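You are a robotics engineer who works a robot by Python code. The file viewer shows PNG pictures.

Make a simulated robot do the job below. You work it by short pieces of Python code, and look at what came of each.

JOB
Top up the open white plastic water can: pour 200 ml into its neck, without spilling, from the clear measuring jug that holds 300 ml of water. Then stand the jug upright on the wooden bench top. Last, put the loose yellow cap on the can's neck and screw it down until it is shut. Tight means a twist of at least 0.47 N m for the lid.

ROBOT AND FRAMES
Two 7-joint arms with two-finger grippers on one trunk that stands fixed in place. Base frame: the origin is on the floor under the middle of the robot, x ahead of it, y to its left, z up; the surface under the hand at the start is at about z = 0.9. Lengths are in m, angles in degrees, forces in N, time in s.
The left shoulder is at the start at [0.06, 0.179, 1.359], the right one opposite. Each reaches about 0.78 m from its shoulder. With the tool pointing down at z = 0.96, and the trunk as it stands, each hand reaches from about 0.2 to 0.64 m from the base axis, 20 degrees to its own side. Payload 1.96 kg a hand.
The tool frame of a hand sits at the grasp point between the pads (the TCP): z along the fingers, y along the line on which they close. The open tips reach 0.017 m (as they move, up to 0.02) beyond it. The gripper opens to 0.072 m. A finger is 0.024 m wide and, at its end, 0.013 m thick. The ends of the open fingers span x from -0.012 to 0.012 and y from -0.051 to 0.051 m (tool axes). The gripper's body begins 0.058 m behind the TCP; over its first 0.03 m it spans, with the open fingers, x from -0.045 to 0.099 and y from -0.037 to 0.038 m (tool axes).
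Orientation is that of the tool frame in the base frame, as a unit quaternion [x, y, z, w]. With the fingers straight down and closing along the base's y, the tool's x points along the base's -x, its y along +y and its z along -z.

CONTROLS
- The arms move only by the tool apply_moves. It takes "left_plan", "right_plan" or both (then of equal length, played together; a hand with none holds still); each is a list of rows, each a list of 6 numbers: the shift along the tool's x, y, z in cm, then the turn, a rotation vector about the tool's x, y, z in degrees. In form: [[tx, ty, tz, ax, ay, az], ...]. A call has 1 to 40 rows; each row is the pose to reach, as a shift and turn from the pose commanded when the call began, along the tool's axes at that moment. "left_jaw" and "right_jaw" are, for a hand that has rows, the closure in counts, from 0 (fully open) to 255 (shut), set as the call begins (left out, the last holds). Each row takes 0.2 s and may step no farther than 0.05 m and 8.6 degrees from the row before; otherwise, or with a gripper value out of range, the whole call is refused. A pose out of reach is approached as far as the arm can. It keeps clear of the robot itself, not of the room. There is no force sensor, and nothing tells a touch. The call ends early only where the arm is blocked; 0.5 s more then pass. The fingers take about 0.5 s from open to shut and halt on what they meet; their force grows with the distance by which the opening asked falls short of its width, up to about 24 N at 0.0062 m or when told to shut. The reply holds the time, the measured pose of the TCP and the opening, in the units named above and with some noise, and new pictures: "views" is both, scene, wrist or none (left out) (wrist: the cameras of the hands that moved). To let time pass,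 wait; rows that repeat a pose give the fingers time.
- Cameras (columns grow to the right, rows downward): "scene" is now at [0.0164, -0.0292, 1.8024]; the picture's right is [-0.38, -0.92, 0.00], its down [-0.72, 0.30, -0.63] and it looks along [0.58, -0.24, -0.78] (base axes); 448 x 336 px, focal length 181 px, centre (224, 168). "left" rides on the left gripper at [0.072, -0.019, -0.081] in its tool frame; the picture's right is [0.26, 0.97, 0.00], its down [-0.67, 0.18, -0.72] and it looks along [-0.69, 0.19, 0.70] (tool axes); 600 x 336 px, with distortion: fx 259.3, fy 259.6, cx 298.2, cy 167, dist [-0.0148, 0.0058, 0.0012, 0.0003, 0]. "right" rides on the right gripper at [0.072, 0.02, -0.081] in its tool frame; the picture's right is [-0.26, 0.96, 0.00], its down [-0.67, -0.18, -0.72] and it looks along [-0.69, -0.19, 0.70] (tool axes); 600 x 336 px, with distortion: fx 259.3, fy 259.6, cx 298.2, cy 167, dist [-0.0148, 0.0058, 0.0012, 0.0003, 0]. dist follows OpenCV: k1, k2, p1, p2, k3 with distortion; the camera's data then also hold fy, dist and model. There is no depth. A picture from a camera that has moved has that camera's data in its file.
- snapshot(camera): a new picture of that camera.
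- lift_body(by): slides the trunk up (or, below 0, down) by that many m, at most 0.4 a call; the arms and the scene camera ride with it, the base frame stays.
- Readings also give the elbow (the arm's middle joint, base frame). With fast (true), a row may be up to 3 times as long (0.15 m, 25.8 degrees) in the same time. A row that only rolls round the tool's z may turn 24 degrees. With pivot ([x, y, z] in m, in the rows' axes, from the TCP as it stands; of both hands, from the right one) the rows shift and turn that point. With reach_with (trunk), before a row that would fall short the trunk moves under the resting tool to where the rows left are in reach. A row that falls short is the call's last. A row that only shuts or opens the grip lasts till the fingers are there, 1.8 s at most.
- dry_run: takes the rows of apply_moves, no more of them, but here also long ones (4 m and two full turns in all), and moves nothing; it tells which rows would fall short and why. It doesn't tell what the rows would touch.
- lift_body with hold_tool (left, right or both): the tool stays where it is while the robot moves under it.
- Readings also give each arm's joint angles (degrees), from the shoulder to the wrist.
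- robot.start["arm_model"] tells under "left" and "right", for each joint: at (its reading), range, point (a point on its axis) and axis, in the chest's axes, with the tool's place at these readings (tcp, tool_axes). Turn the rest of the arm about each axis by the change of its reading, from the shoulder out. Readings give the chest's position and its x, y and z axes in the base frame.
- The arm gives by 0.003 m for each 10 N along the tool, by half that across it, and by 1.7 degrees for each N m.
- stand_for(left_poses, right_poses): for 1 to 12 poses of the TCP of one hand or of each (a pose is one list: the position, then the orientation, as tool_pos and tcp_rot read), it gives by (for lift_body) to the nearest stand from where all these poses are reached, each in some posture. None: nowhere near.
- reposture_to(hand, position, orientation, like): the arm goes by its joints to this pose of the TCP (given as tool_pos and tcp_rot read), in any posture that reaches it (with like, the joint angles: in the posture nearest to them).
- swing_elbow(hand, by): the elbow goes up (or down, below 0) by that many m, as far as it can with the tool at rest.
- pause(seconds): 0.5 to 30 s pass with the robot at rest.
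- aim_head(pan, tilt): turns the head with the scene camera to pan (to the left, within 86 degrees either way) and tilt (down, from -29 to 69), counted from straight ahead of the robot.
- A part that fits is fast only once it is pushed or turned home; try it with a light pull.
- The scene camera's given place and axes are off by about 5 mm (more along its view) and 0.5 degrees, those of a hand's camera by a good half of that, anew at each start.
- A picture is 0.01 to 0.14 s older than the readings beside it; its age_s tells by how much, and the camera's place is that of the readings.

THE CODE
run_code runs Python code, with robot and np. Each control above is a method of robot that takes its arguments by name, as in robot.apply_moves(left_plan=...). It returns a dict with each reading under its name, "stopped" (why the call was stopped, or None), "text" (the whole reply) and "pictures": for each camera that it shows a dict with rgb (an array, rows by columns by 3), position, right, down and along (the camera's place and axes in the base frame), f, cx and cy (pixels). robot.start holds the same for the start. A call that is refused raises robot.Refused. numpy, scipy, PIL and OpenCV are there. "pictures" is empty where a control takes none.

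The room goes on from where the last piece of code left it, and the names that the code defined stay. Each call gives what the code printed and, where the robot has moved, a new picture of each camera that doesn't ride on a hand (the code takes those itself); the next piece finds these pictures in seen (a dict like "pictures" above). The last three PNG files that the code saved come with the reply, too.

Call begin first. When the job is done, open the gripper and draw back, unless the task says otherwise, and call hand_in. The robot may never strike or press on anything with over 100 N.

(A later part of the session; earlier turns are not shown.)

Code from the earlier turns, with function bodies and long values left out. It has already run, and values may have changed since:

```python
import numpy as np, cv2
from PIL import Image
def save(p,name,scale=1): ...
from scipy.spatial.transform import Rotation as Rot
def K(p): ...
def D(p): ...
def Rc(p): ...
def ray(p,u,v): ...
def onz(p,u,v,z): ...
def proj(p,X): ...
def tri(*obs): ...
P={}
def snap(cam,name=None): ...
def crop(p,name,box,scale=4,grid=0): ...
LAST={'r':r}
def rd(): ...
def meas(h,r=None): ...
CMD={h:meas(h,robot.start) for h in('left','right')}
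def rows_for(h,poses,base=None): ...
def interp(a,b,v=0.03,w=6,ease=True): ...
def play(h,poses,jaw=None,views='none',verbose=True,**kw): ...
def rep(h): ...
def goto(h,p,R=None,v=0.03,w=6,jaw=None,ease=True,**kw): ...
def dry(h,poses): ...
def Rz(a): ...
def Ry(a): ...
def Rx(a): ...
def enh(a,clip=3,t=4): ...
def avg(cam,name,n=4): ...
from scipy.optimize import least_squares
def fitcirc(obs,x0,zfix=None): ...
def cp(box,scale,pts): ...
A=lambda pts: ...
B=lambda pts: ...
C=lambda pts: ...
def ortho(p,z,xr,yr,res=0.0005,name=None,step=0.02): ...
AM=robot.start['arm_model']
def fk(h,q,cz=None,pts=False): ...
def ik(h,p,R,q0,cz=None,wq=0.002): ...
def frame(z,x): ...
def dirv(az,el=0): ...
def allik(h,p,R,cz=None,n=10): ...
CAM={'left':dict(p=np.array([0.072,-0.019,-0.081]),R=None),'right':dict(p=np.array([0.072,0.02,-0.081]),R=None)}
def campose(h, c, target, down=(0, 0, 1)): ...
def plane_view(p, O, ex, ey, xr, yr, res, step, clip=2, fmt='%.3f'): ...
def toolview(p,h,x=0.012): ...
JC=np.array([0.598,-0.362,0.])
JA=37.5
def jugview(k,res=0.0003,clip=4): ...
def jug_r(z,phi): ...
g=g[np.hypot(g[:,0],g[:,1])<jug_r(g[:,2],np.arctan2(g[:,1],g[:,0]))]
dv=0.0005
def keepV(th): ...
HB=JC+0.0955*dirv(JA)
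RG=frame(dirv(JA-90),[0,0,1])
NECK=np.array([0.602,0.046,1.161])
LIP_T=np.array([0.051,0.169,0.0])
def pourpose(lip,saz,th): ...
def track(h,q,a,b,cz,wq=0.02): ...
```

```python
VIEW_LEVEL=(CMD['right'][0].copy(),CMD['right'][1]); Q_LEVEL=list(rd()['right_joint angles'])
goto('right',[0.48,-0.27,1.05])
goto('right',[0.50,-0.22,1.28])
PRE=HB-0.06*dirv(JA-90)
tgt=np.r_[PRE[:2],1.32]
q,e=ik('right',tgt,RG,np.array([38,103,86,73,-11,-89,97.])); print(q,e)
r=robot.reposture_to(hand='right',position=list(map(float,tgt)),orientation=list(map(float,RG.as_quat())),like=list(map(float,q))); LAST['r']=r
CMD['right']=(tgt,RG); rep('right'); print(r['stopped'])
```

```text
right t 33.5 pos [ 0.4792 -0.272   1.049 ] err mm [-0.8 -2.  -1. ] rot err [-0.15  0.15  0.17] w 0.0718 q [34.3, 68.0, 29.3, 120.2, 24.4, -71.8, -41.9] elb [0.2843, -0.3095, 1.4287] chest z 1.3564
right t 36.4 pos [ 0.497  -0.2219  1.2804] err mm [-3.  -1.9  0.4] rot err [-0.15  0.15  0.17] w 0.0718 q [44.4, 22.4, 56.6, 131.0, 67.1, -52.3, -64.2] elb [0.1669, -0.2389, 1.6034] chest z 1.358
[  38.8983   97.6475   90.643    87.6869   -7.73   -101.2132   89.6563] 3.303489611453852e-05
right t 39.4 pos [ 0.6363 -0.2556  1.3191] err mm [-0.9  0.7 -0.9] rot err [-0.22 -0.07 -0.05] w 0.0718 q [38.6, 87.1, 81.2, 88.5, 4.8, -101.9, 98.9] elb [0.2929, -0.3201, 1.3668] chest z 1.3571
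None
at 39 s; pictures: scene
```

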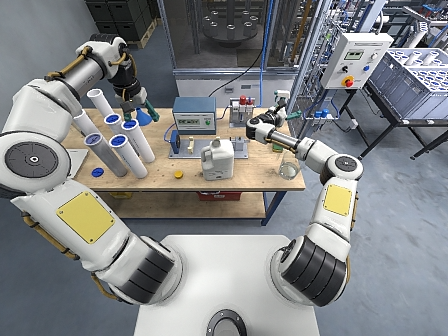

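```python
def lift(by,**kw):
    z0=rd()['chest position'][2]
    r=robot.lift_body(by=float(by),**kw); LAST['r']=r
    dz=r['chest position'][2]-z0
    hold=kw.get('hold_tool')
    for h in CMD:
        if hold not in (h,'both'): CMD[h]=(CMD[h][0]+[0,0,by if not r['stopped'] else dz],CMD[h][1])
    print('lift',r['stopped'],dz); rep('left'); rep('right'); return r
goto('right',np.r_[(HB-0.05*dirv(JA-90))[:2],1.32],jaw=165)
lift(-0.2)
p=avg('right','r10'); Image.fromarray(enh(p['rgb'],2)).resize((1500,840),Image.BICUBIC).save('a.png')
```

```text
right t 40.5 pos [ 0.6447 -0.263   1.3218] err mm [1.4 1.2 1.8] rot err [-0.    0.18 -0.12] w 0.0257 q [38.5, 87.0, 81.3, 86.5, 5.0, -100.0, 98.6] elb [0.2929, -0.3201, 1.3668] chest z 1.3571
lift None -0.19629999999999992
left t 43.5 pos [0.4853 0.2713 1.2125] err mm [-0.8 -2.  -0.4] rot err [0. 0. 0.] w 0.0719 q [59.5, 34.6, 71.5, 78.7, 147.4, -89.1, -171.1] elb [0.1695, 0.3024, 1.3759] chest z 1.1608
right t 43.5 pos [ 0.6434 -0.2626  1.1217] err mm [0.1 1.6 1.7] rot err [-0.07  0.22 -0.05] w 0.0257 q [38.6, 88.3, 82.1, 86.4, 3.6, -100.1, 97.9] elb [0.2931, -0.3199, 1.1634] chest z 1.1608
at 44 s; pictures: scene, a.png
```

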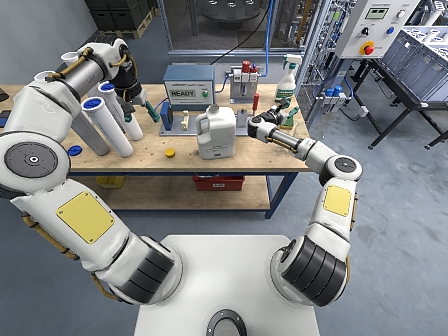

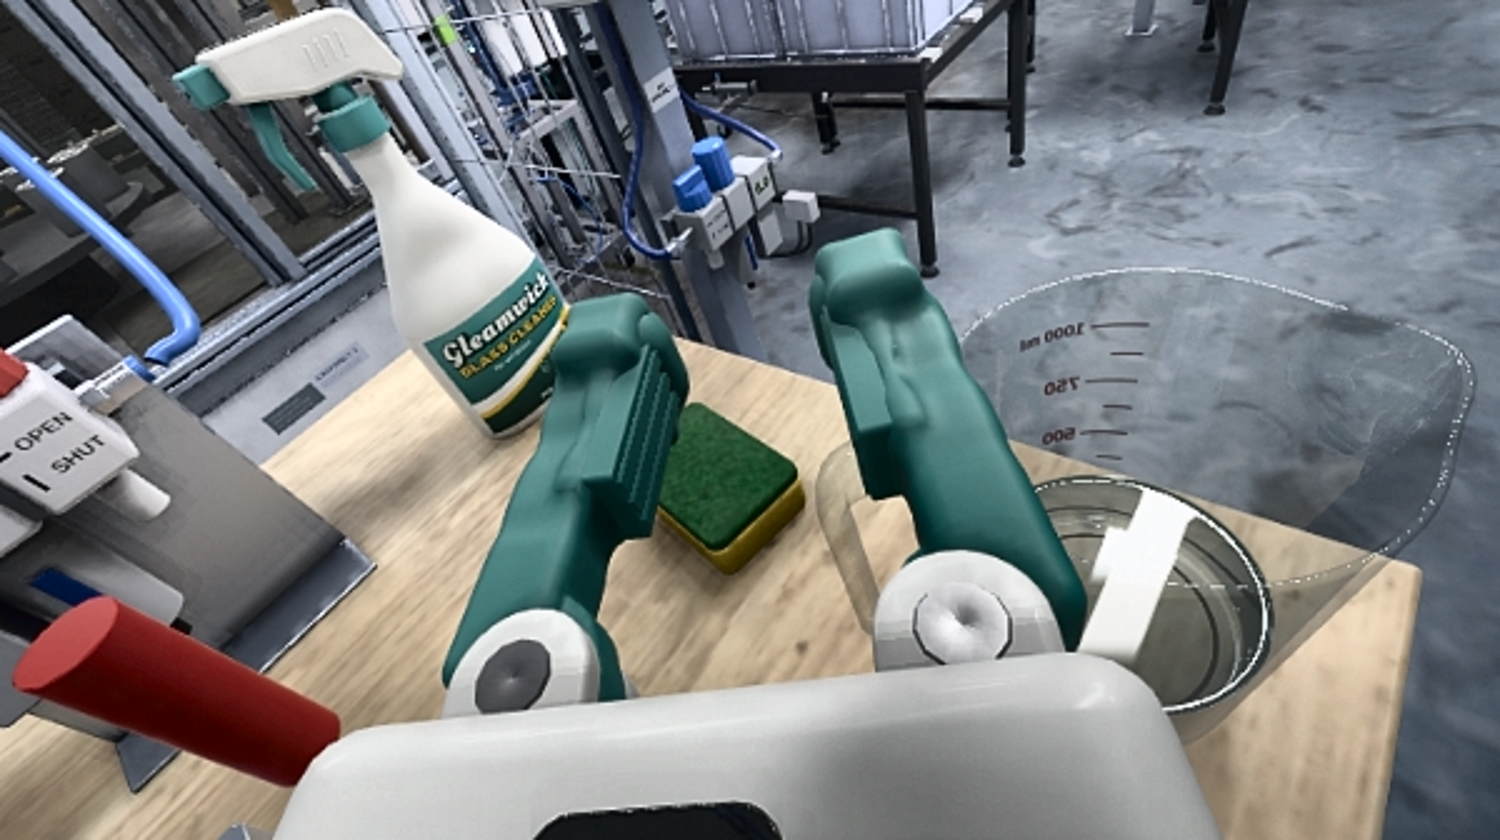

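```python
def overlay(p,curves,name,scale=2.5,box=None,clip=2):
    a=enh(p['rgb'],clip) if clip else np.asarray(p['rgb']).astype('uint8')
    x0,y0,x1,y1=box or (0,0,a.shape[1],a.shape[0])
    im=np.array(Image.fromarray(a[y0:y1,x0:x1]).resize((int((x1-x0)*scale),int((y1-y0)*scale)),Image.BICUBIC))
    cols=[(255,0,0),(0,255,0),(255,0,255),(0,200,255),(255,160,0),(0,0,255)]
    for i,c in enumerate(curves):
        c=np.atleast_2d(c); ok=(c-p['position'])@p['along']>0.01
        if not ok.any(): continue
        for u,v in proj(p,c[ok]):
            if abs(u)<3000 and abs(v)<3000: cv2.circle(im,(int((u-x0+.5)*scale),int((v-y0+.5)*scale)),1,cols[i%6],-1)
    if name: Image.fromarray(im).save(name)
    return im
def circ(c,r,n=48,R=None):
    t=np.linspace(0,2*np.pi,n,endpoint=False); x=np.c_[r*np.cos(t),r*np.sin(t),0*t]
    return np.array(c)+(R.apply(x) if R is not None else x)
def jugcurves():
    hb=[JC+0.0955*dirv(JA)+[0,0,z] for z in np.arange(0.93,1.031,0.005)]+[JC+r_*dirv(JA)+[0,0,1.036] for r_ in np.arange(0.06,0.09,0.005)]
    return [circ(JC+[0,0,1.046],0.059),circ(JC+[0,0,0.943],0.0514),np.array(hb),JC+[0,0,1.046]-0.0735*dirv(JA)]
goto('right',HB-0.05*dirv(JA-90)+[0,0,0.06],v=0.02)
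p=avg('right','r11'); overlay(p,jugcurves(),'a.png')
goto('right',HB-0.05*dirv(JA-90),v=0.015)
p=avg('right','r12'); overlay(p,jugcurves(),'b.png')
```

```text
right t 44.9 pos [ 0.6427 -0.2628  1.0558] err mm [-0.6  1.4  0.8] rot err [-0.07  0.04  0.02] w 0.0257 q [36.9, 94.2, 76.4, 83.3, -0.4, -99.6, 104.1] elb [0.2939, -0.3144, 1.1338] chest z 1.1608
right t 46.3 pos [ 0.6448 -0.2648  0.9975] err mm [ 1.5 -0.6  2.5] rot err [-0.15  0.07 -0.05] w 0.0257 q [34.3, 99.7, 72.2, 77.1, -3.4, -97.6, 109.5] elb [0.2962, -0.2985, 1.1055] chest z 1.1608
at 46 s; pictures: scene, a.png, b.png
```

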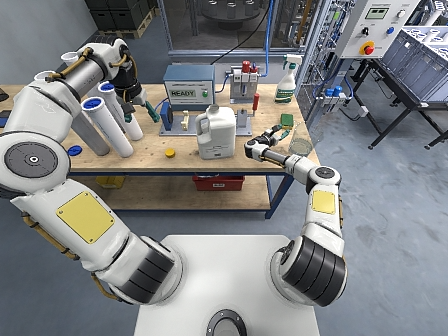

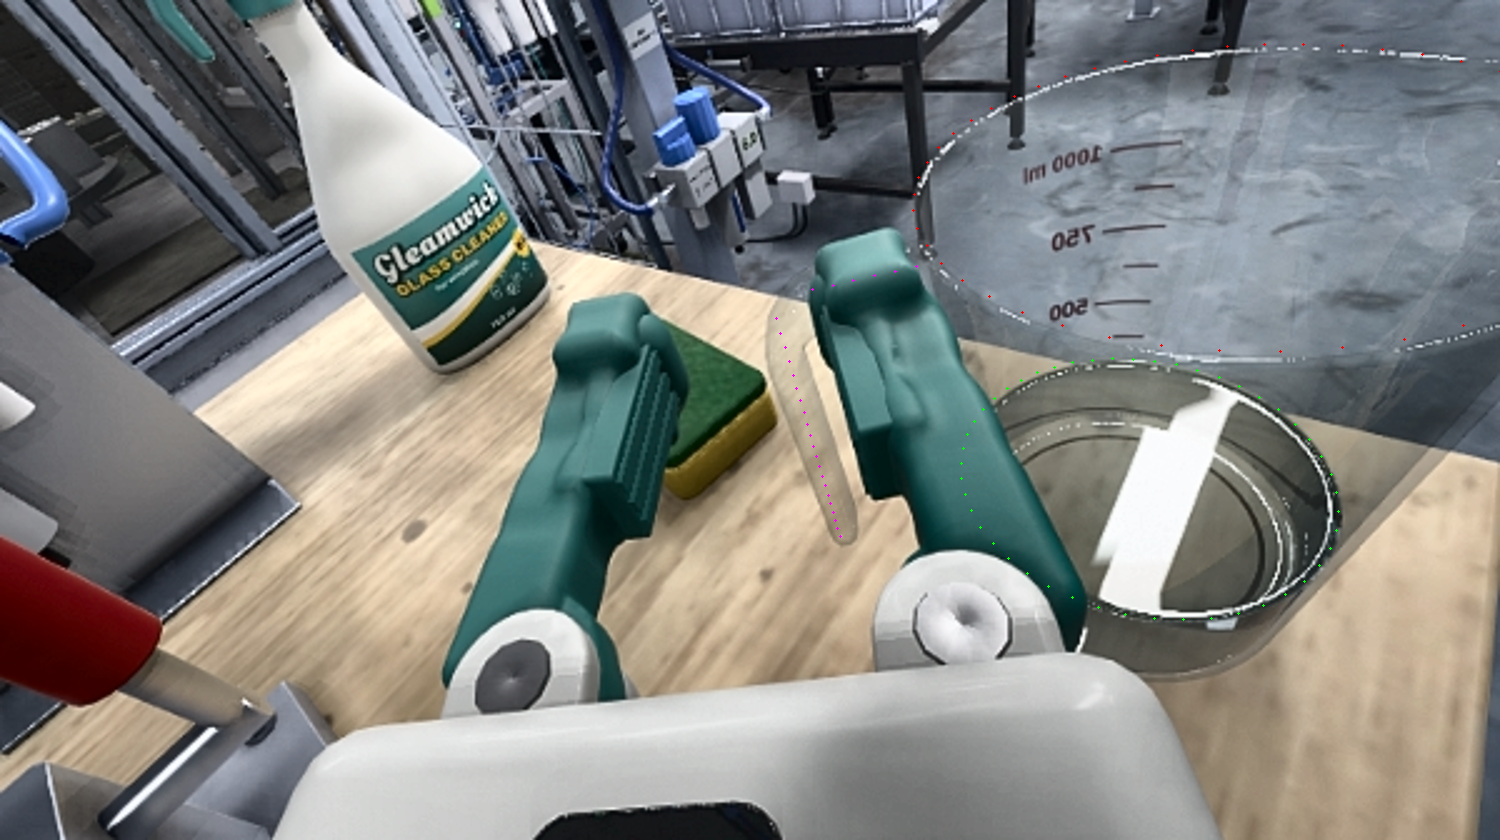

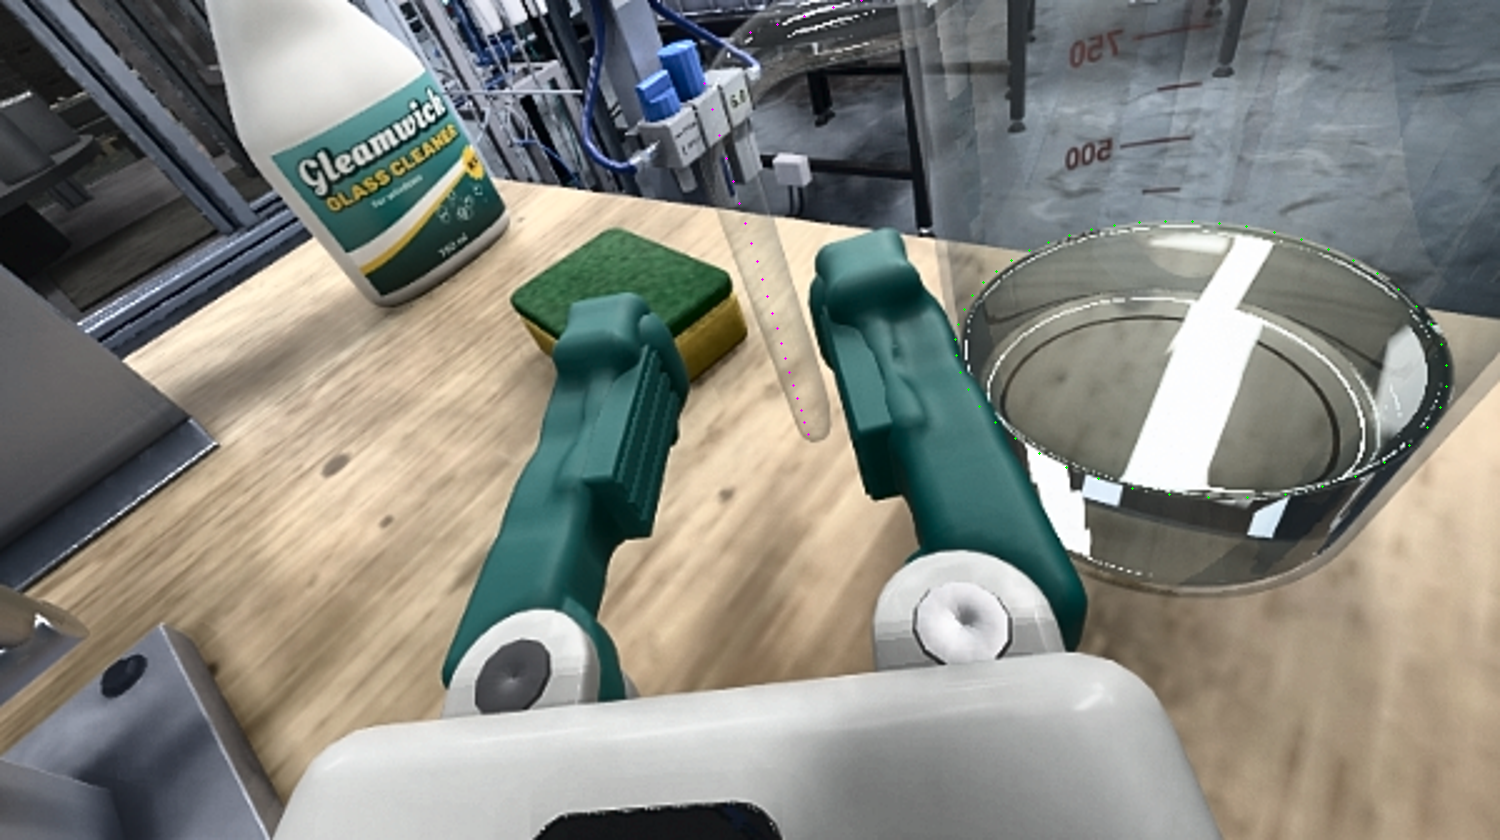

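```python
GP=HB-0.002*dirv(JA-90)+[0,0,-0.001]
goto('right',GP,v=0.008)
p=avg('right','r13'); overlay(p,jugcurves(),'a.png')
Image.fromarray(toolview(p,'right',0.012)).resize((960,800)).save('b.png')
```

```text
right t 48.6 pos [ 0.6727 -0.3015  0.9957] err mm [0.2 0.8 1.7] rot err [-0.04  0.11 -0.3 ] w 0.0257 q [33.6, 99.7, 72.3, 67.7, -3.0, -88.8, 109.9] elb [0.2987, -0.2962, 1.1052] chest z 1.1608
at 49 s; pictures: scene, a.png, b.png
```

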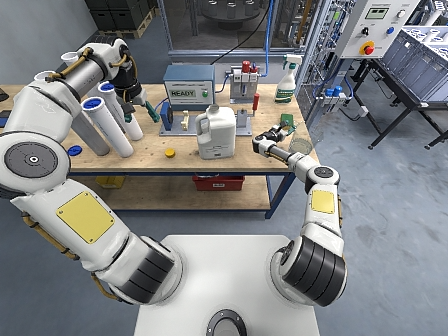

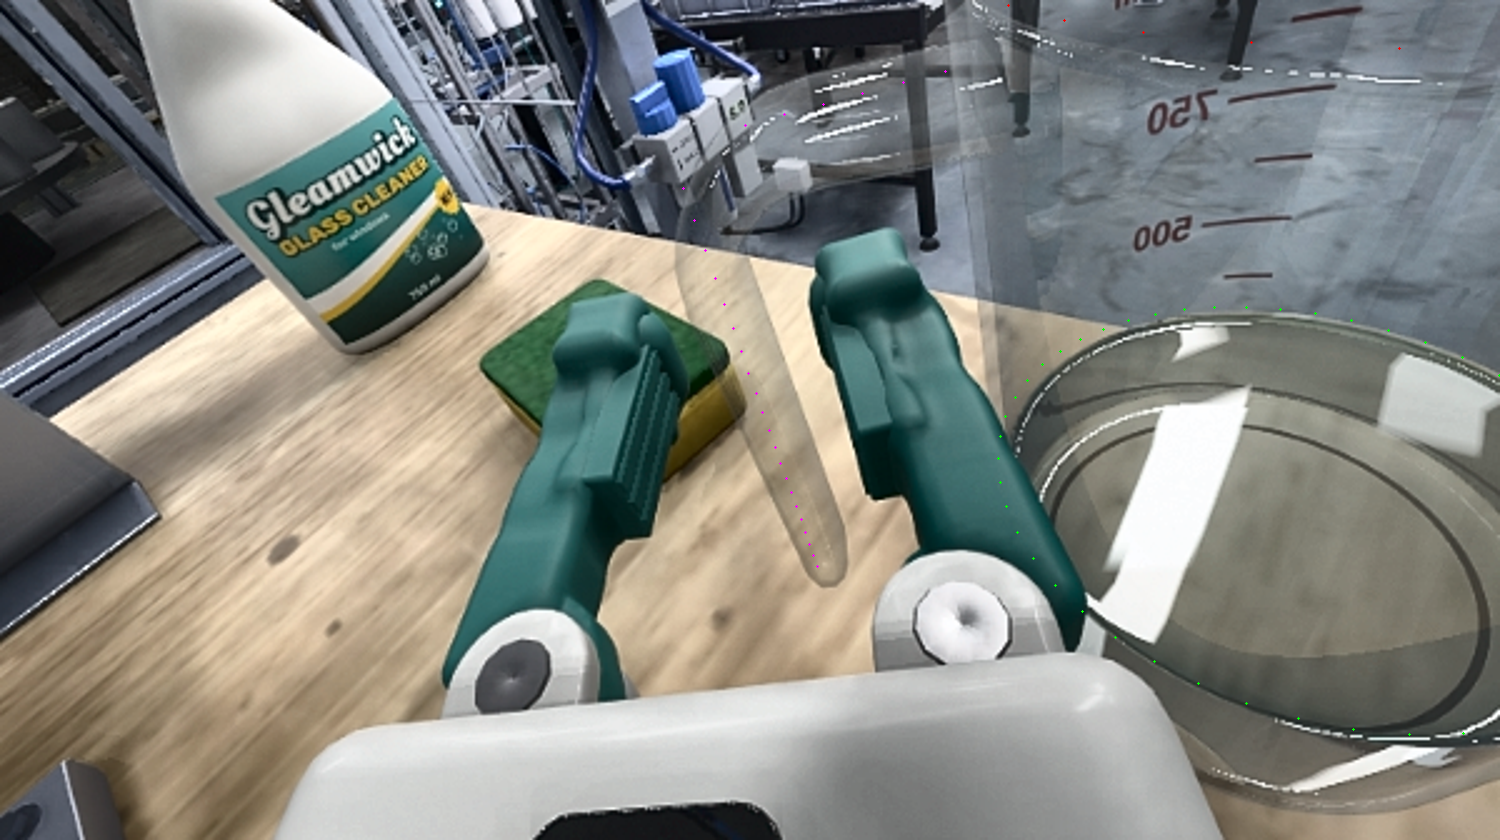

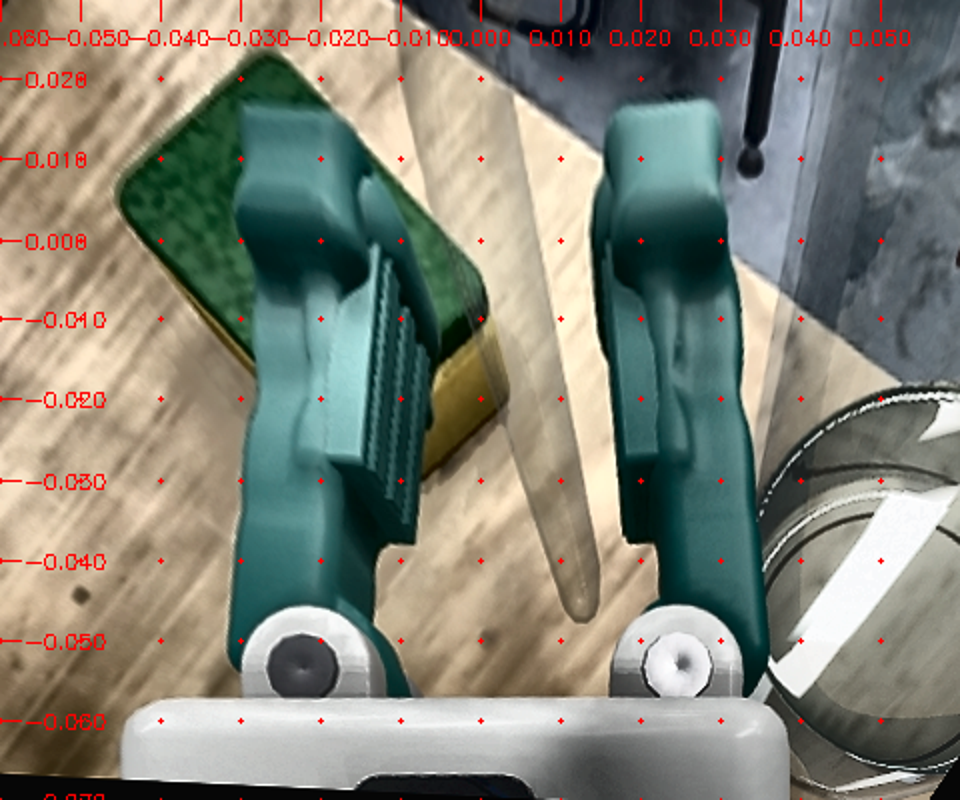

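```python
GP=HB-0.005*dirv(JA-90)+[0,0,-0.001]
goto('right',GP,v=0.008)
play('right',[CMD['right']]*3,jaw=205)
play('right',[CMD['right']]*4,jaw=255)
p=avg('right','r14'); overlay(p,jugcurves(),'a.png')
```

```text
right t 49.1 pos [ 0.6703 -0.2979  0.9965] err mm [-0.4  2.   2.5] rot err [-0.04  0.29 -0.23] w 0.0257 q [33.7, 99.7, 72.3, 68.4, -3.0, -89.3, 109.9] elb [0.2979, -0.2984, 1.1073] chest z 1.1608
right t 50.1 pos [ 0.6706 -0.2978  0.9965] err mm [-0.1  2.1  2.5] rot err [-0.07  0.22 -0.05] w 0.0136 q [33.7, 99.7, 72.3, 68.3, -3.0, -89.3, 109.8] elb [0.2979, -0.2984, 1.1073] chest z 1.1608
right t 51.5 pos [ 0.6708 -0.2976  0.9964] err mm [0.1 2.3 2.4] rot err [-0.07  0.4  -0.12] w 0.0096 q [33.6, 99.6, 72.3, 68.2, -2.9, -89.2, 109.7] elb [0.2961, -0.298, 1.1083] chest z 1.1608
at 52 s; pictures: scene, a.png
```

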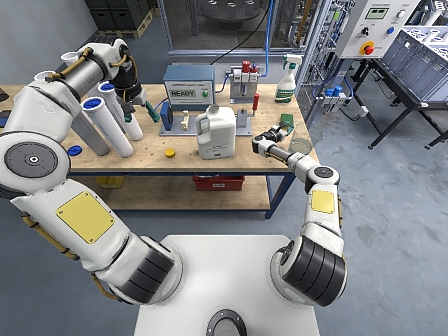

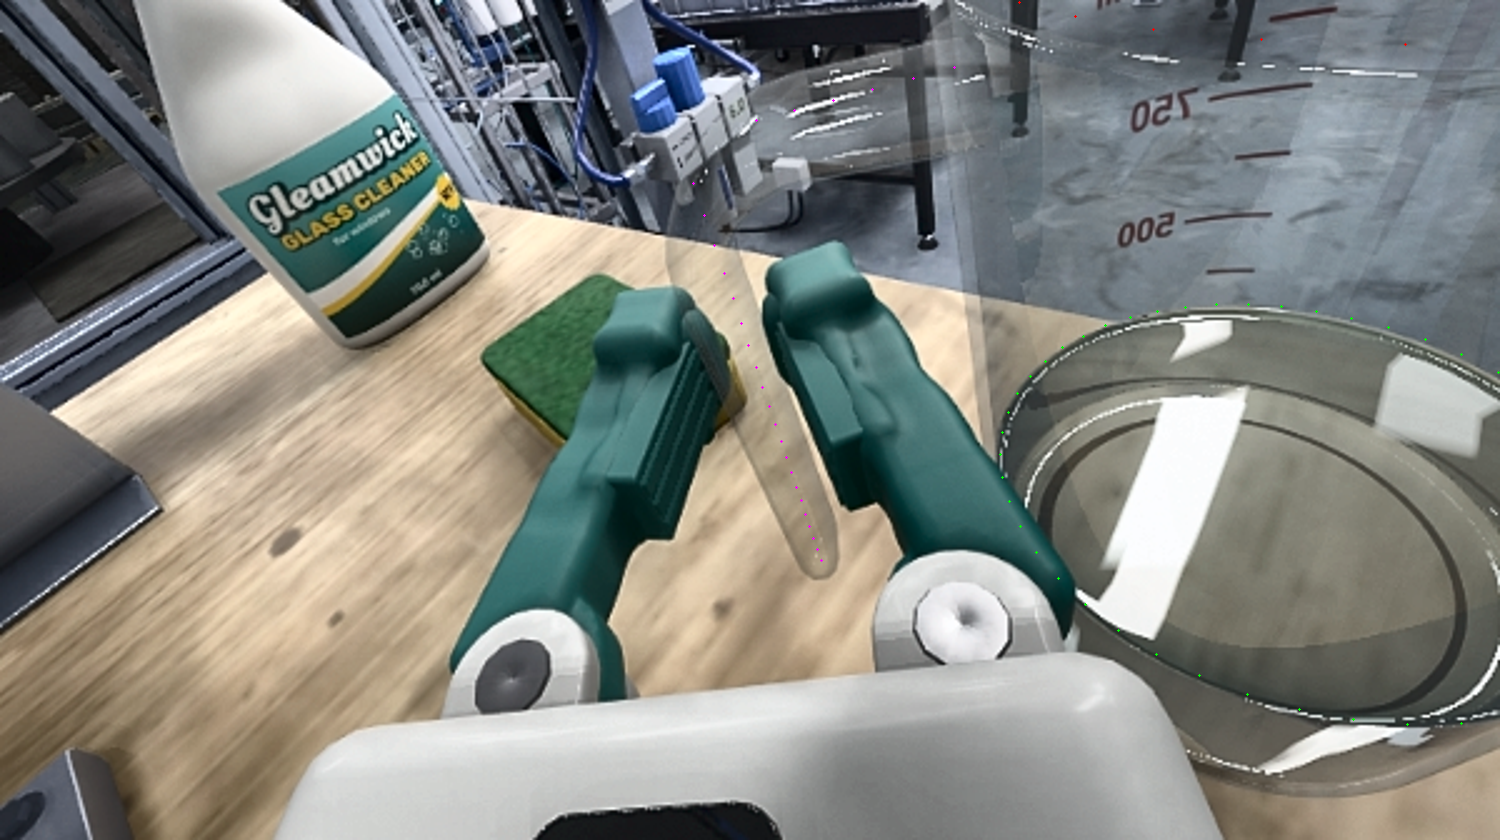

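```python
def mavg(h,n=1):
    return meas(h)
GM=meas('right')
# jug frame in the tool frame at the grasp: x = spout direction, z = up, origin on the axis at bench level
RJ0=Rz(JA+180); TJ0=JC+[0,0,0.9005]
J_R=GM[1].inv()*RJ0; J_t=GM[1].inv().apply(TJ0-GM[0])
def jugpose(): 
    pp,RR=meas('right'); return pp+RR.apply(J_t),RR*J_R
def jugc(t,R,level=None):
    hb=np.array([[-0.0955,0,z] for z in np.arange(0.03,0.131,0.005)])
    out=[circ(t+R.apply([0,0,0.1445]),0.059,R=R),circ(t+R.apply([0,0,0.0]),0.051,R=R),t+R.apply(hb),t+R.apply([0.0735,0,0.1445])]
    return out
goto('right',GP+[0,0,0.015],v=0.003)
p=avg('right','r15'); overlay(p,jugc(*jugpose()),'a.png')
r=robot.pause(seconds=2); LAST['r']=r; rep('right')
p=avg('right','r16'); overlay(p,jugc(*jugpose()),'b.png')
```

```text
right t 53.2 pos [ 0.6719 -0.299   1.008 ] err mm [ 1.2  0.9 -1. ] rot err [ 0.51 -0.25 -0.12] w 0.0096 q [34.4, 98.3, 73.3, 69.9, -2.3, -89.7, 109.0] elb [0.2972, -0.3031, 1.1127] chest z 1.1614
right t 55.2 pos [ 0.672  -0.3004  1.0095] err mm [ 1.3 -0.5  0.5] rot err [ 0.18  0.   -0.23] w 0.0096 q [34.6, 98.2, 73.1, 70.2, -2.2, -89.8, 108.8] elb [0.2947, -0.3034, 1.1115] chest z 1.1615
at 55 s; pictures: scene, a.png, b.png
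```

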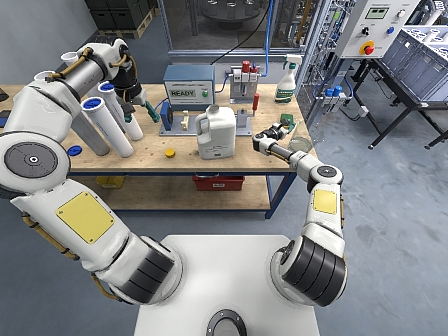

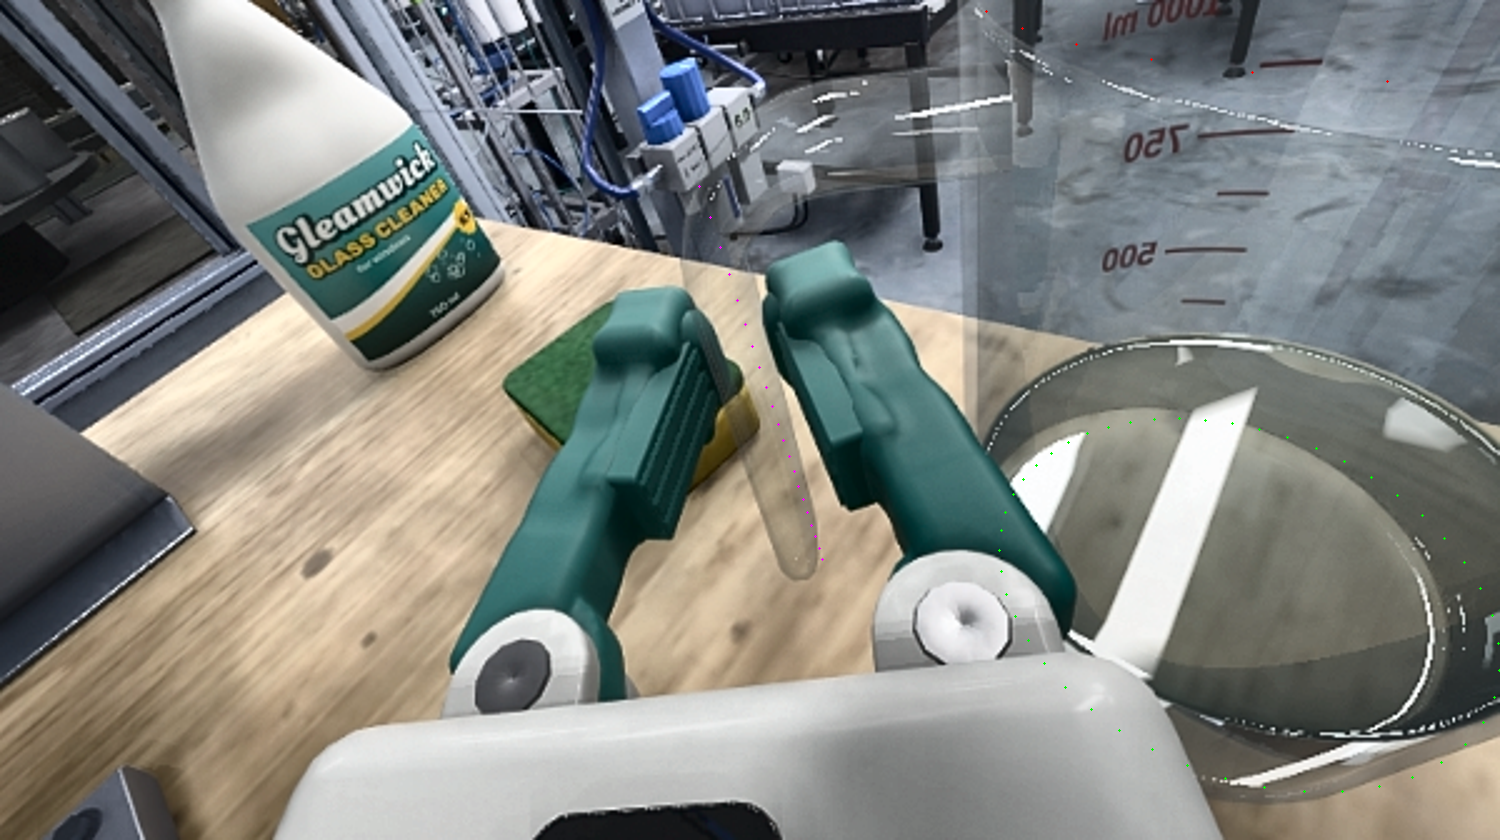

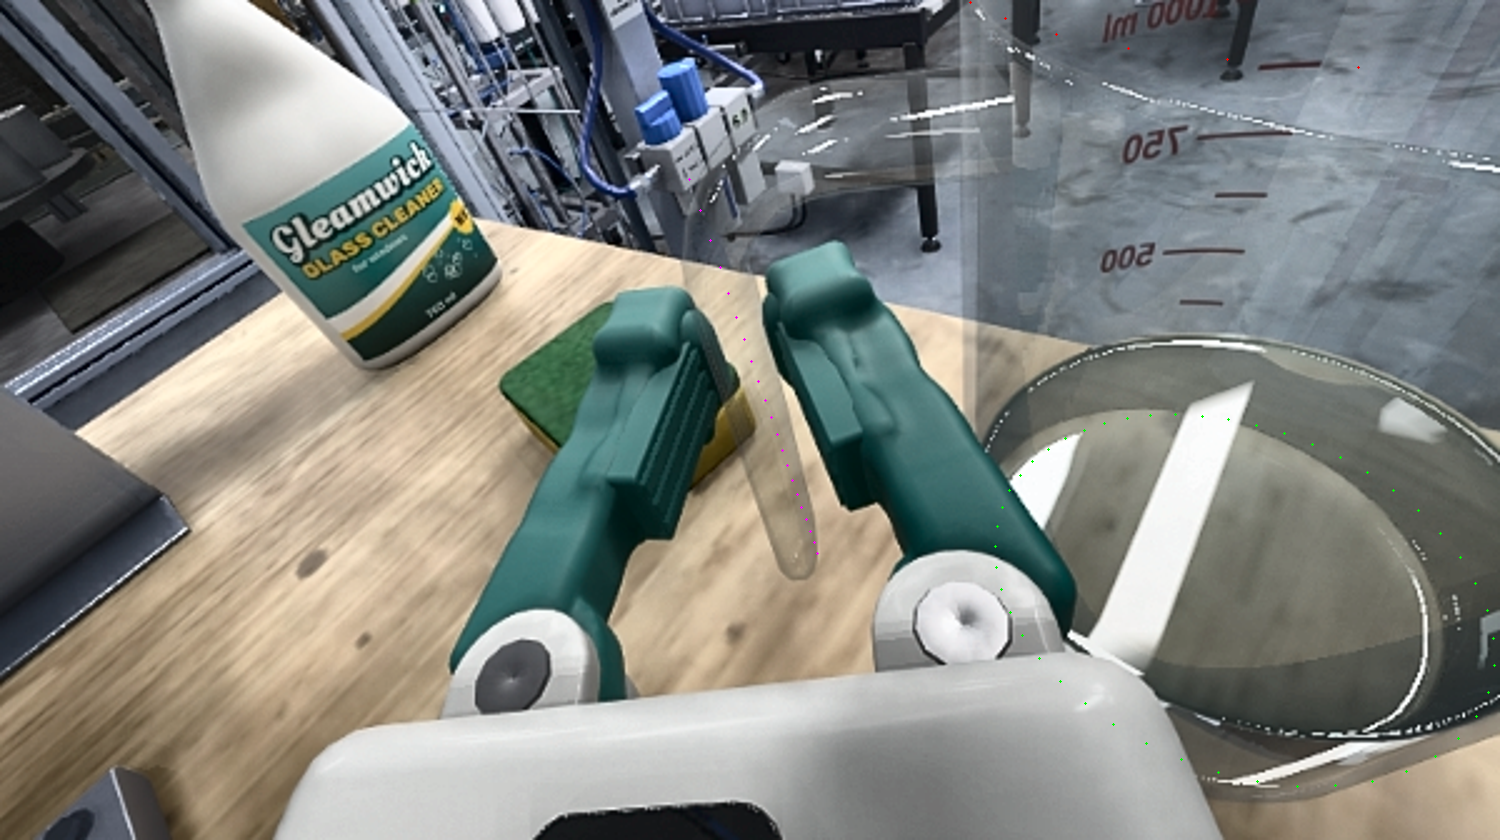

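```python
goto('right',GP+[0,0,0.035],v=0.004)
p=avg('right','r17'); overlay(p,jugc(*jugpose()),'a.png')
r=robot.pause(seconds=3); LAST['r']=r; rep('right')
p=avg('right','r18'); overlay(p,jugc(*jugpose()),'b.png')
```

```text
right t 57.8 pos [ 0.6701 -0.3009  1.0289] err mm [-0.6 -1.  -0.1] rot err [ 0.44 -0.22 -0.05] w 0.0108 q [35.9, 96.2, 74.4, 72.9, -1.1, -90.5, 107.3] elb [0.296, -0.3082, 1.12] chest z 1.1615
right t 60.8 pos [ 0.6702 -0.301   1.029 ] err mm [-0.5 -1.1  0. ] rot err [ 0.51 -0.25  0.02] w 0.0108 q [35.8, 96.2, 74.4, 72.8, -1.2, -90.5, 107.4] elb [0.296, -0.3082, 1.12] chest z 1.1615
at 61 s; pictures: scene, a.png, b.png
```

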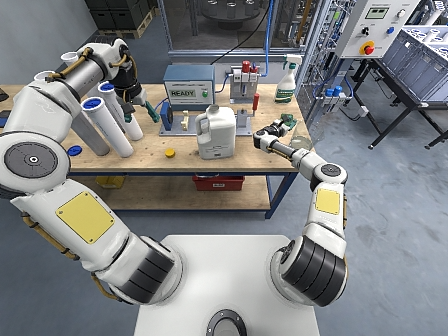

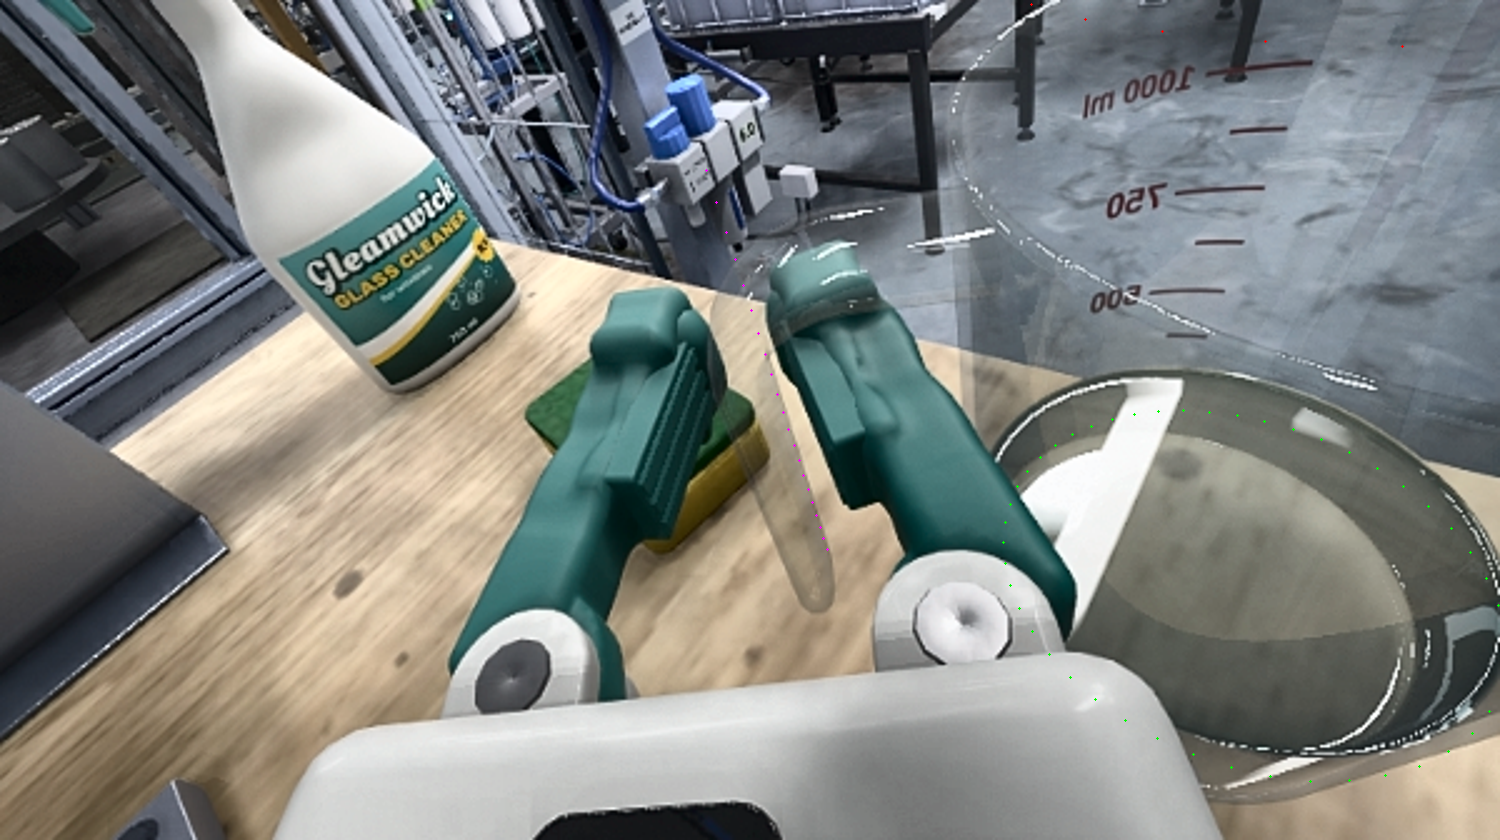

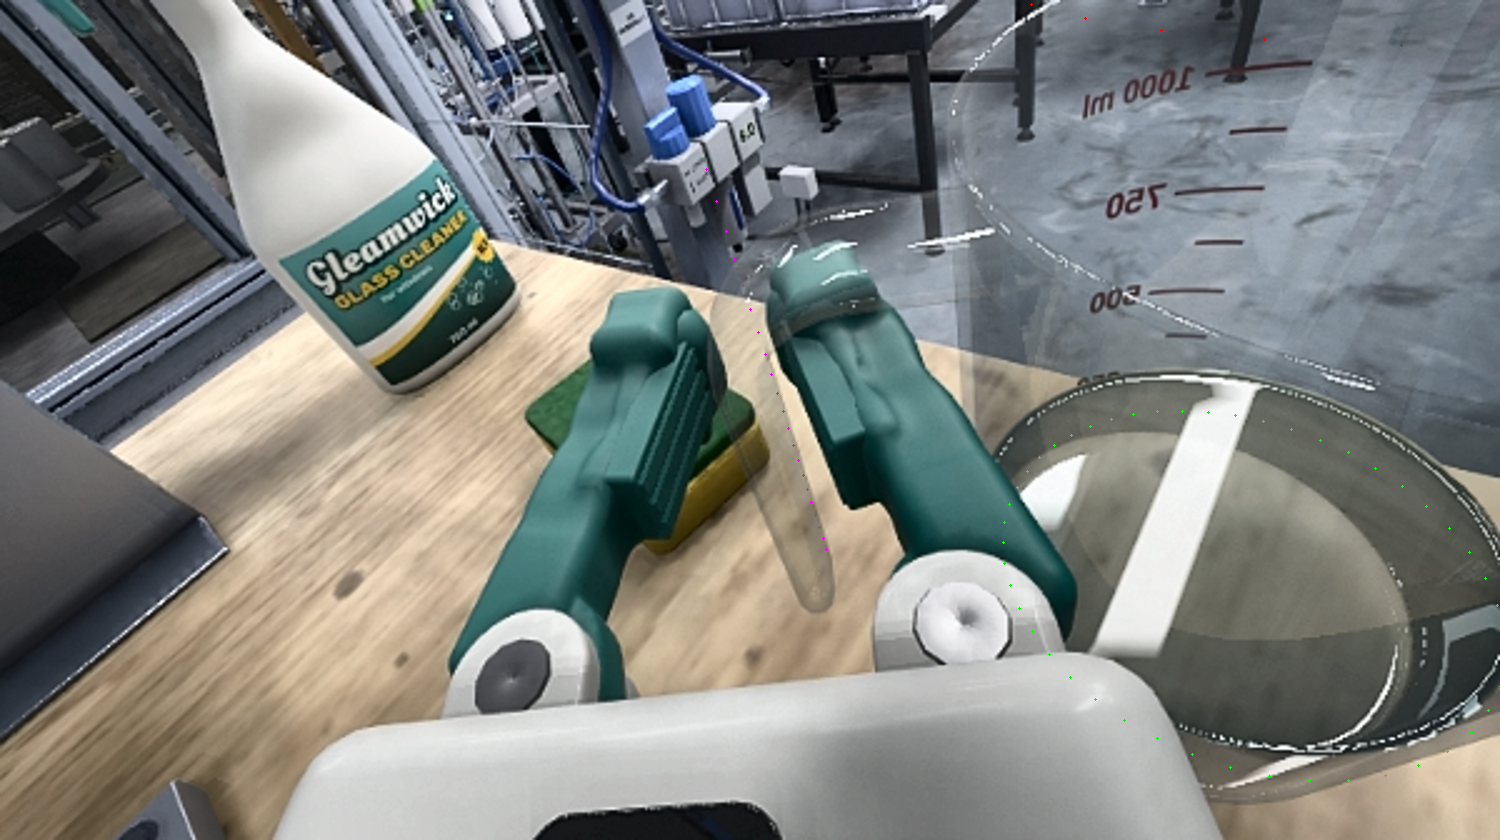

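```python
def full(pts,s=2.5): return [(x/s-.5,y/s-.5) for x,y in pts]
# tick ends (left,right) 1000,875,750,625,500,375
T11=full([(1112,151),(1182,143),(1134,187),(1174,186),(1102,232),(1165,227),(1124,266),(1158,266),(1094,303),(1151,301),(1113,336),(1143,337)])
T12=[None]*4+full([(1135,38),(1218,25),(1157,88),(1201,84),(1119,145),(1191,138),(1142,191),(1180,189)])
T13=[None]*2+full([(1293,19),(1361,10),(1228,101),(1335,87),(1255,160),(1312,156),(1202,225),(1292,217),(1224,277),(1272,275)])
T10=full([(1090,326),(1149,325),(1111,353),(1143,354),(1086,380),(1137,380),(1104,406),(1132,407),(1080,432),(1127,433),(1096,456),(1122,458)])
MK=[]
for i in range(12):
    obs=[(P[k],*T[i]) for k,T in(('r10',T10),('r11',T11),('r12',T12),('r13',T13)) if T[i] is not None]
    X,e=tri(*obs); L=RJ0.inv().apply(X-TJ0); MK.append(L); print(L,round(np.hypot(*L[:2]),4),e)
```

```text
[0.0062 0.0568 0.1212] 0.0571 [0.0003, 0.0003]
[0.0233 0.0513 0.1215] 0.0564 [0.0002, 0.0002]
[0.0138 0.0541 0.1084] 0.0558 [0.0002, 0.0008, 0.0009]
[0.0237 0.051  0.1078] 0.0562 [0.0001, 0.0005, 0.0006]
[0.0068 0.0557 0.0943] 0.0561 [0.0003, 0.0006, 0.0004, 0.0008]
[0.0238 0.0509 0.0942] 0.0562 [0.0005, 0.0007, 0.0006, 0.0007]
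[0.0135 0.0524 0.0813] 0.0541 [0.0002, 0.0003, 0.0004, 0.0009]
[0.023  0.0497 0.0808] 0.0547 [0.0003, 0.0003, 0.0003, 0.0008]
[0.0057 0.0526 0.0675] 0.0529 [0.0002, 0.0006, 0.0004, 0.0011]
[0.0225 0.0483 0.0671] 0.0533 [0.0001, 0.0006, 0.0002, 0.0008]
[0.0128 0.0502 0.0526] 0.0519 [0.0002, 0.0006, 0.0002, 0.001]
[0.0219 0.0471 0.0525] 0.052 [0.0003, 0.0006, 0.0002, 0.0008]
at 61 s; pictures: none, as the robot has not moved
```

```python
MK=np.array(MK)
RIMZ=0.1445; RIMR=0.0587
def fitjug(p,ticks,rim,t0,R0,extra=None):
    def res(x):
        R=R0*Rot.from_rotvec(x[3:]); t=t0+x[:3]; out=[]
        for m,uv in zip(MK,ticks):
            if uv is not None: out+=list(proj(p,t+R.apply(m))[0]-uv)
        n=R.apply([0,0,1]); c=t+n*RIMZ
        for u,v in rim:
            o,d=ray(p,u,v); s=((c-o)@n)/(d@n); X=o+s*d; out.append((np.linalg.norm(X-c)-RIMR)/s*p['f']*0.7)
        for m,uv in (extra or []): out+=list(proj(p,t+R.apply(m))[0]-uv)
        return out
    s=least_squares(res,np.zeros(6),x_scale=[.01]*3+[.1]*3)
    t=t0+s.x[:3];R=R0*Rot.from_rotvec(s.x[3:]); low=circ(t,0.051,R=R)[:,2].min()
    print('t',t,'d mm',np.round(s.x[:3]*1000,1),'rot (jug axes)',np.round(np.degrees(s.x[3:]),1),'up',R.apply([0,0,1]),'lowest',round(low,4),'rms',np.sqrt(np.mean(s.fun**2)).round(2))
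    return t,R
HT=np.array([-0.093,0,0.031])
T14=[None]*2+full([(1270,19),(1337,10),(1209,99),(1312,85),(1235,157),(1290,153),(1185,221),(1271,214),(1206,271),(1254,270)])
fitjug(P['r14'],T14,full([(955,2),(1010,28),(1080,48),(1200,66),(1400,74)]),TJ0,RJ0,[(HT,full([(821,566)])[0])])
T18=full([(1207,74),(1312,63),(1230,131),(1287,129),(1175,193),(1264,187),(1195,242),(1243,242),(1149,292),(1224,290),(1165,335),(1205,336)])
t18,R18=fitjug(P['r18'],T18,full([(1050,3),(985,47),(955,115),(975,195),(1060,258),(1200,325),(1370,386)]),*jugpose(),[(HT,full([(817,599)])[0])])
```

```text
t [ 0.5999 -0.3608  0.9008] d mm [1.9 1.2 0.3] rot (jug axes) [ 0.2 -0.2  1.4] up [0.0007 0.0055 1.    ] lowest 0.9005 rms 0.35
t [ 0.6084 -0.3607  0.9086] d mm [  9.7   3.9 -23. ] rot (jug axes) [2.9 2.7 2.5] up [-0.0795 -0.0008  0.9968] lowest 0.9045 rms 0.56
at 61 s; pictures: none, as the robot has not moved
```

```python
def setjug(t,R,p):
    global J_R,J_t
    # tool pose from the picture's (averaged) camera pose
    Rt=Rot.from_matrix(Rc(p))*CAM['right']['R'].inv(); pt=p['position']-Rt.apply(CAM['right']['p'])
    J_R=Rt.inv()*R; J_t=Rt.inv().apply(t-pt); print('J_t',J_t,'J_R',J_R.as_matrix().T)
def toolpose(p,h):
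    Rt=Rot.from_matrix(Rc(p))*CAM[h]['R'].inv(); return p['position']-Rt.apply(CAM[h]['p']),Rt
# refine the nominal mount by averaging readings
for h in('left','right'):
    ps_=[];Rs=[]
    for i in range(12):
        r=robot.apply_moves(**{h+'_plan':[[0]*6]},views='wrist') if i<0 else robot.snapshot(camera=h)
        if i==0: print([k for k in r.keys()])
        break
CAM['right']['p']=np.array([0.072,0.02,-0.081]); CAM['left']['p']=np.array([0.072,-0.019,-0.081])
setjug(t18,R18,P['r18'])
def jugin(p):
    pt,Rt=toolpose(p,'right'); return pt+Rt.apply(J_t),Rt*J_R
def chk(name,fn='a.png'):
    p=avg('right',name,3); t,R=jugin(p); overlay(p,jugc(t,R)[:1]+[t+R.apply(MK),t+R.apply(HT)],fn,2); return p
goto('right',GP+[0,0,0.055],v=0.004)
r=robot.pause(seconds=1); LAST['r']=r
p=chk('r19')
```

```text
['stopped', 'text', 'taken', 'pictures']
['stopped', 'text', 'taken', 'pictures']
J_t [-0.1197  0.0886  0.0105] J_R [[-0.0535  0.9974  0.0482]
 [ 0.0516 -0.0454  0.9976]
 [ 0.9972  0.0558 -0.0491]]
right t 63.3 pos [ 0.6704 -0.2999  1.0517] err mm [-0.3 -0.   2.7] rot err [ 0.04 -0.11  0.06] w 0.0108 q [36.7, 94.0, 75.5, 74.8, 0.0, -91.2, 105.3] elb [0.2951, -0.3091, 1.1353] chest z 1.1614
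at 64 s; pictures: scene, a.png
```

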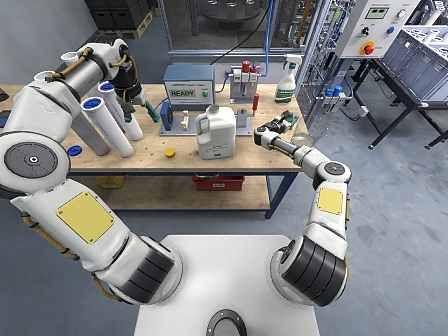

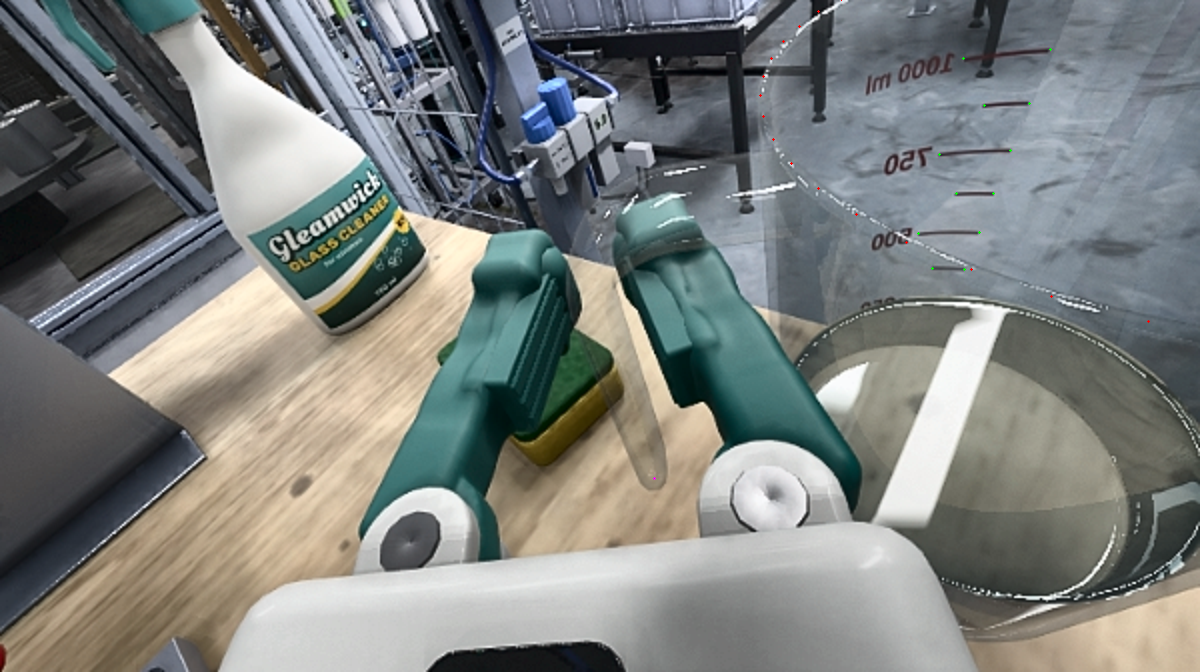

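```python
lift(0.18)
p=chk('r20')
LIP_J=np.array([0.0735,0,0.1445])
def tool_for_lip(lip,saz,th):
    Rj=Rz(saz)*Ry(th); Rt=Rj*J_R.inv(); return np.array(lip)-Rt.apply(J_t+J_R.apply(LIP_J)),Rt
W=[([0.63,-0.22,1.27],frame(dirv(-10),[0,0,1])),([0.50,-0.08,1.28],frame(dirv(30),[0,0,1])),tool_for_lip(NECK+[-.06,0.01,.12],-15,10),tool_for_lip(NECK+[-.01,0,.03],-15,45),tool_for_lip(NECK+[-.006,0,.012],-15,69)]
for w in W: print(w[0], w[0]+w[1].apply(J_t))
dry('right',W)
```

```text
lift None 0.17589999999999995
left t 67.1 pos [0.4875 0.273  1.3904] err mm [ 1.4 -0.3 -2.5] rot err [0. 0. 0.] w 0.0719 q [59.4, 34.4, 71.3, 78.4, 147.7, -89.4, -171.3] elb [0.1694, 0.2997, 1.5557] chest z 1.3374
right t 67.1 pos [ 0.6712 -0.3004  1.2297] err mm [ 0.5 -0.5  0.7] rot err [ 0.    0.   -0.05] w 0.0108 q [37.0, 94.1, 76.2, 75.2, -0.3, -91.2, 104.5] elb [0.2945, -0.3135, 1.3115] chest z 1.3374
[0.63, -0.22, 1.27] [ 0.625  -0.309   1.1503]
[0.5, -0.08, 1.28] [ 0.5534 -0.1514  1.1603]
[0.3765 0.1    1.2812] [0.4478 0.0812 1.1515]
[0.4565 0.082  1.2894] [0.4431 0.0859 1.1408]
[0.5109 0.0685 1.32  ] [0.4403 0.0877 1.1898]
every row is in reach
at 67 s; pictures: scene, a.png
```

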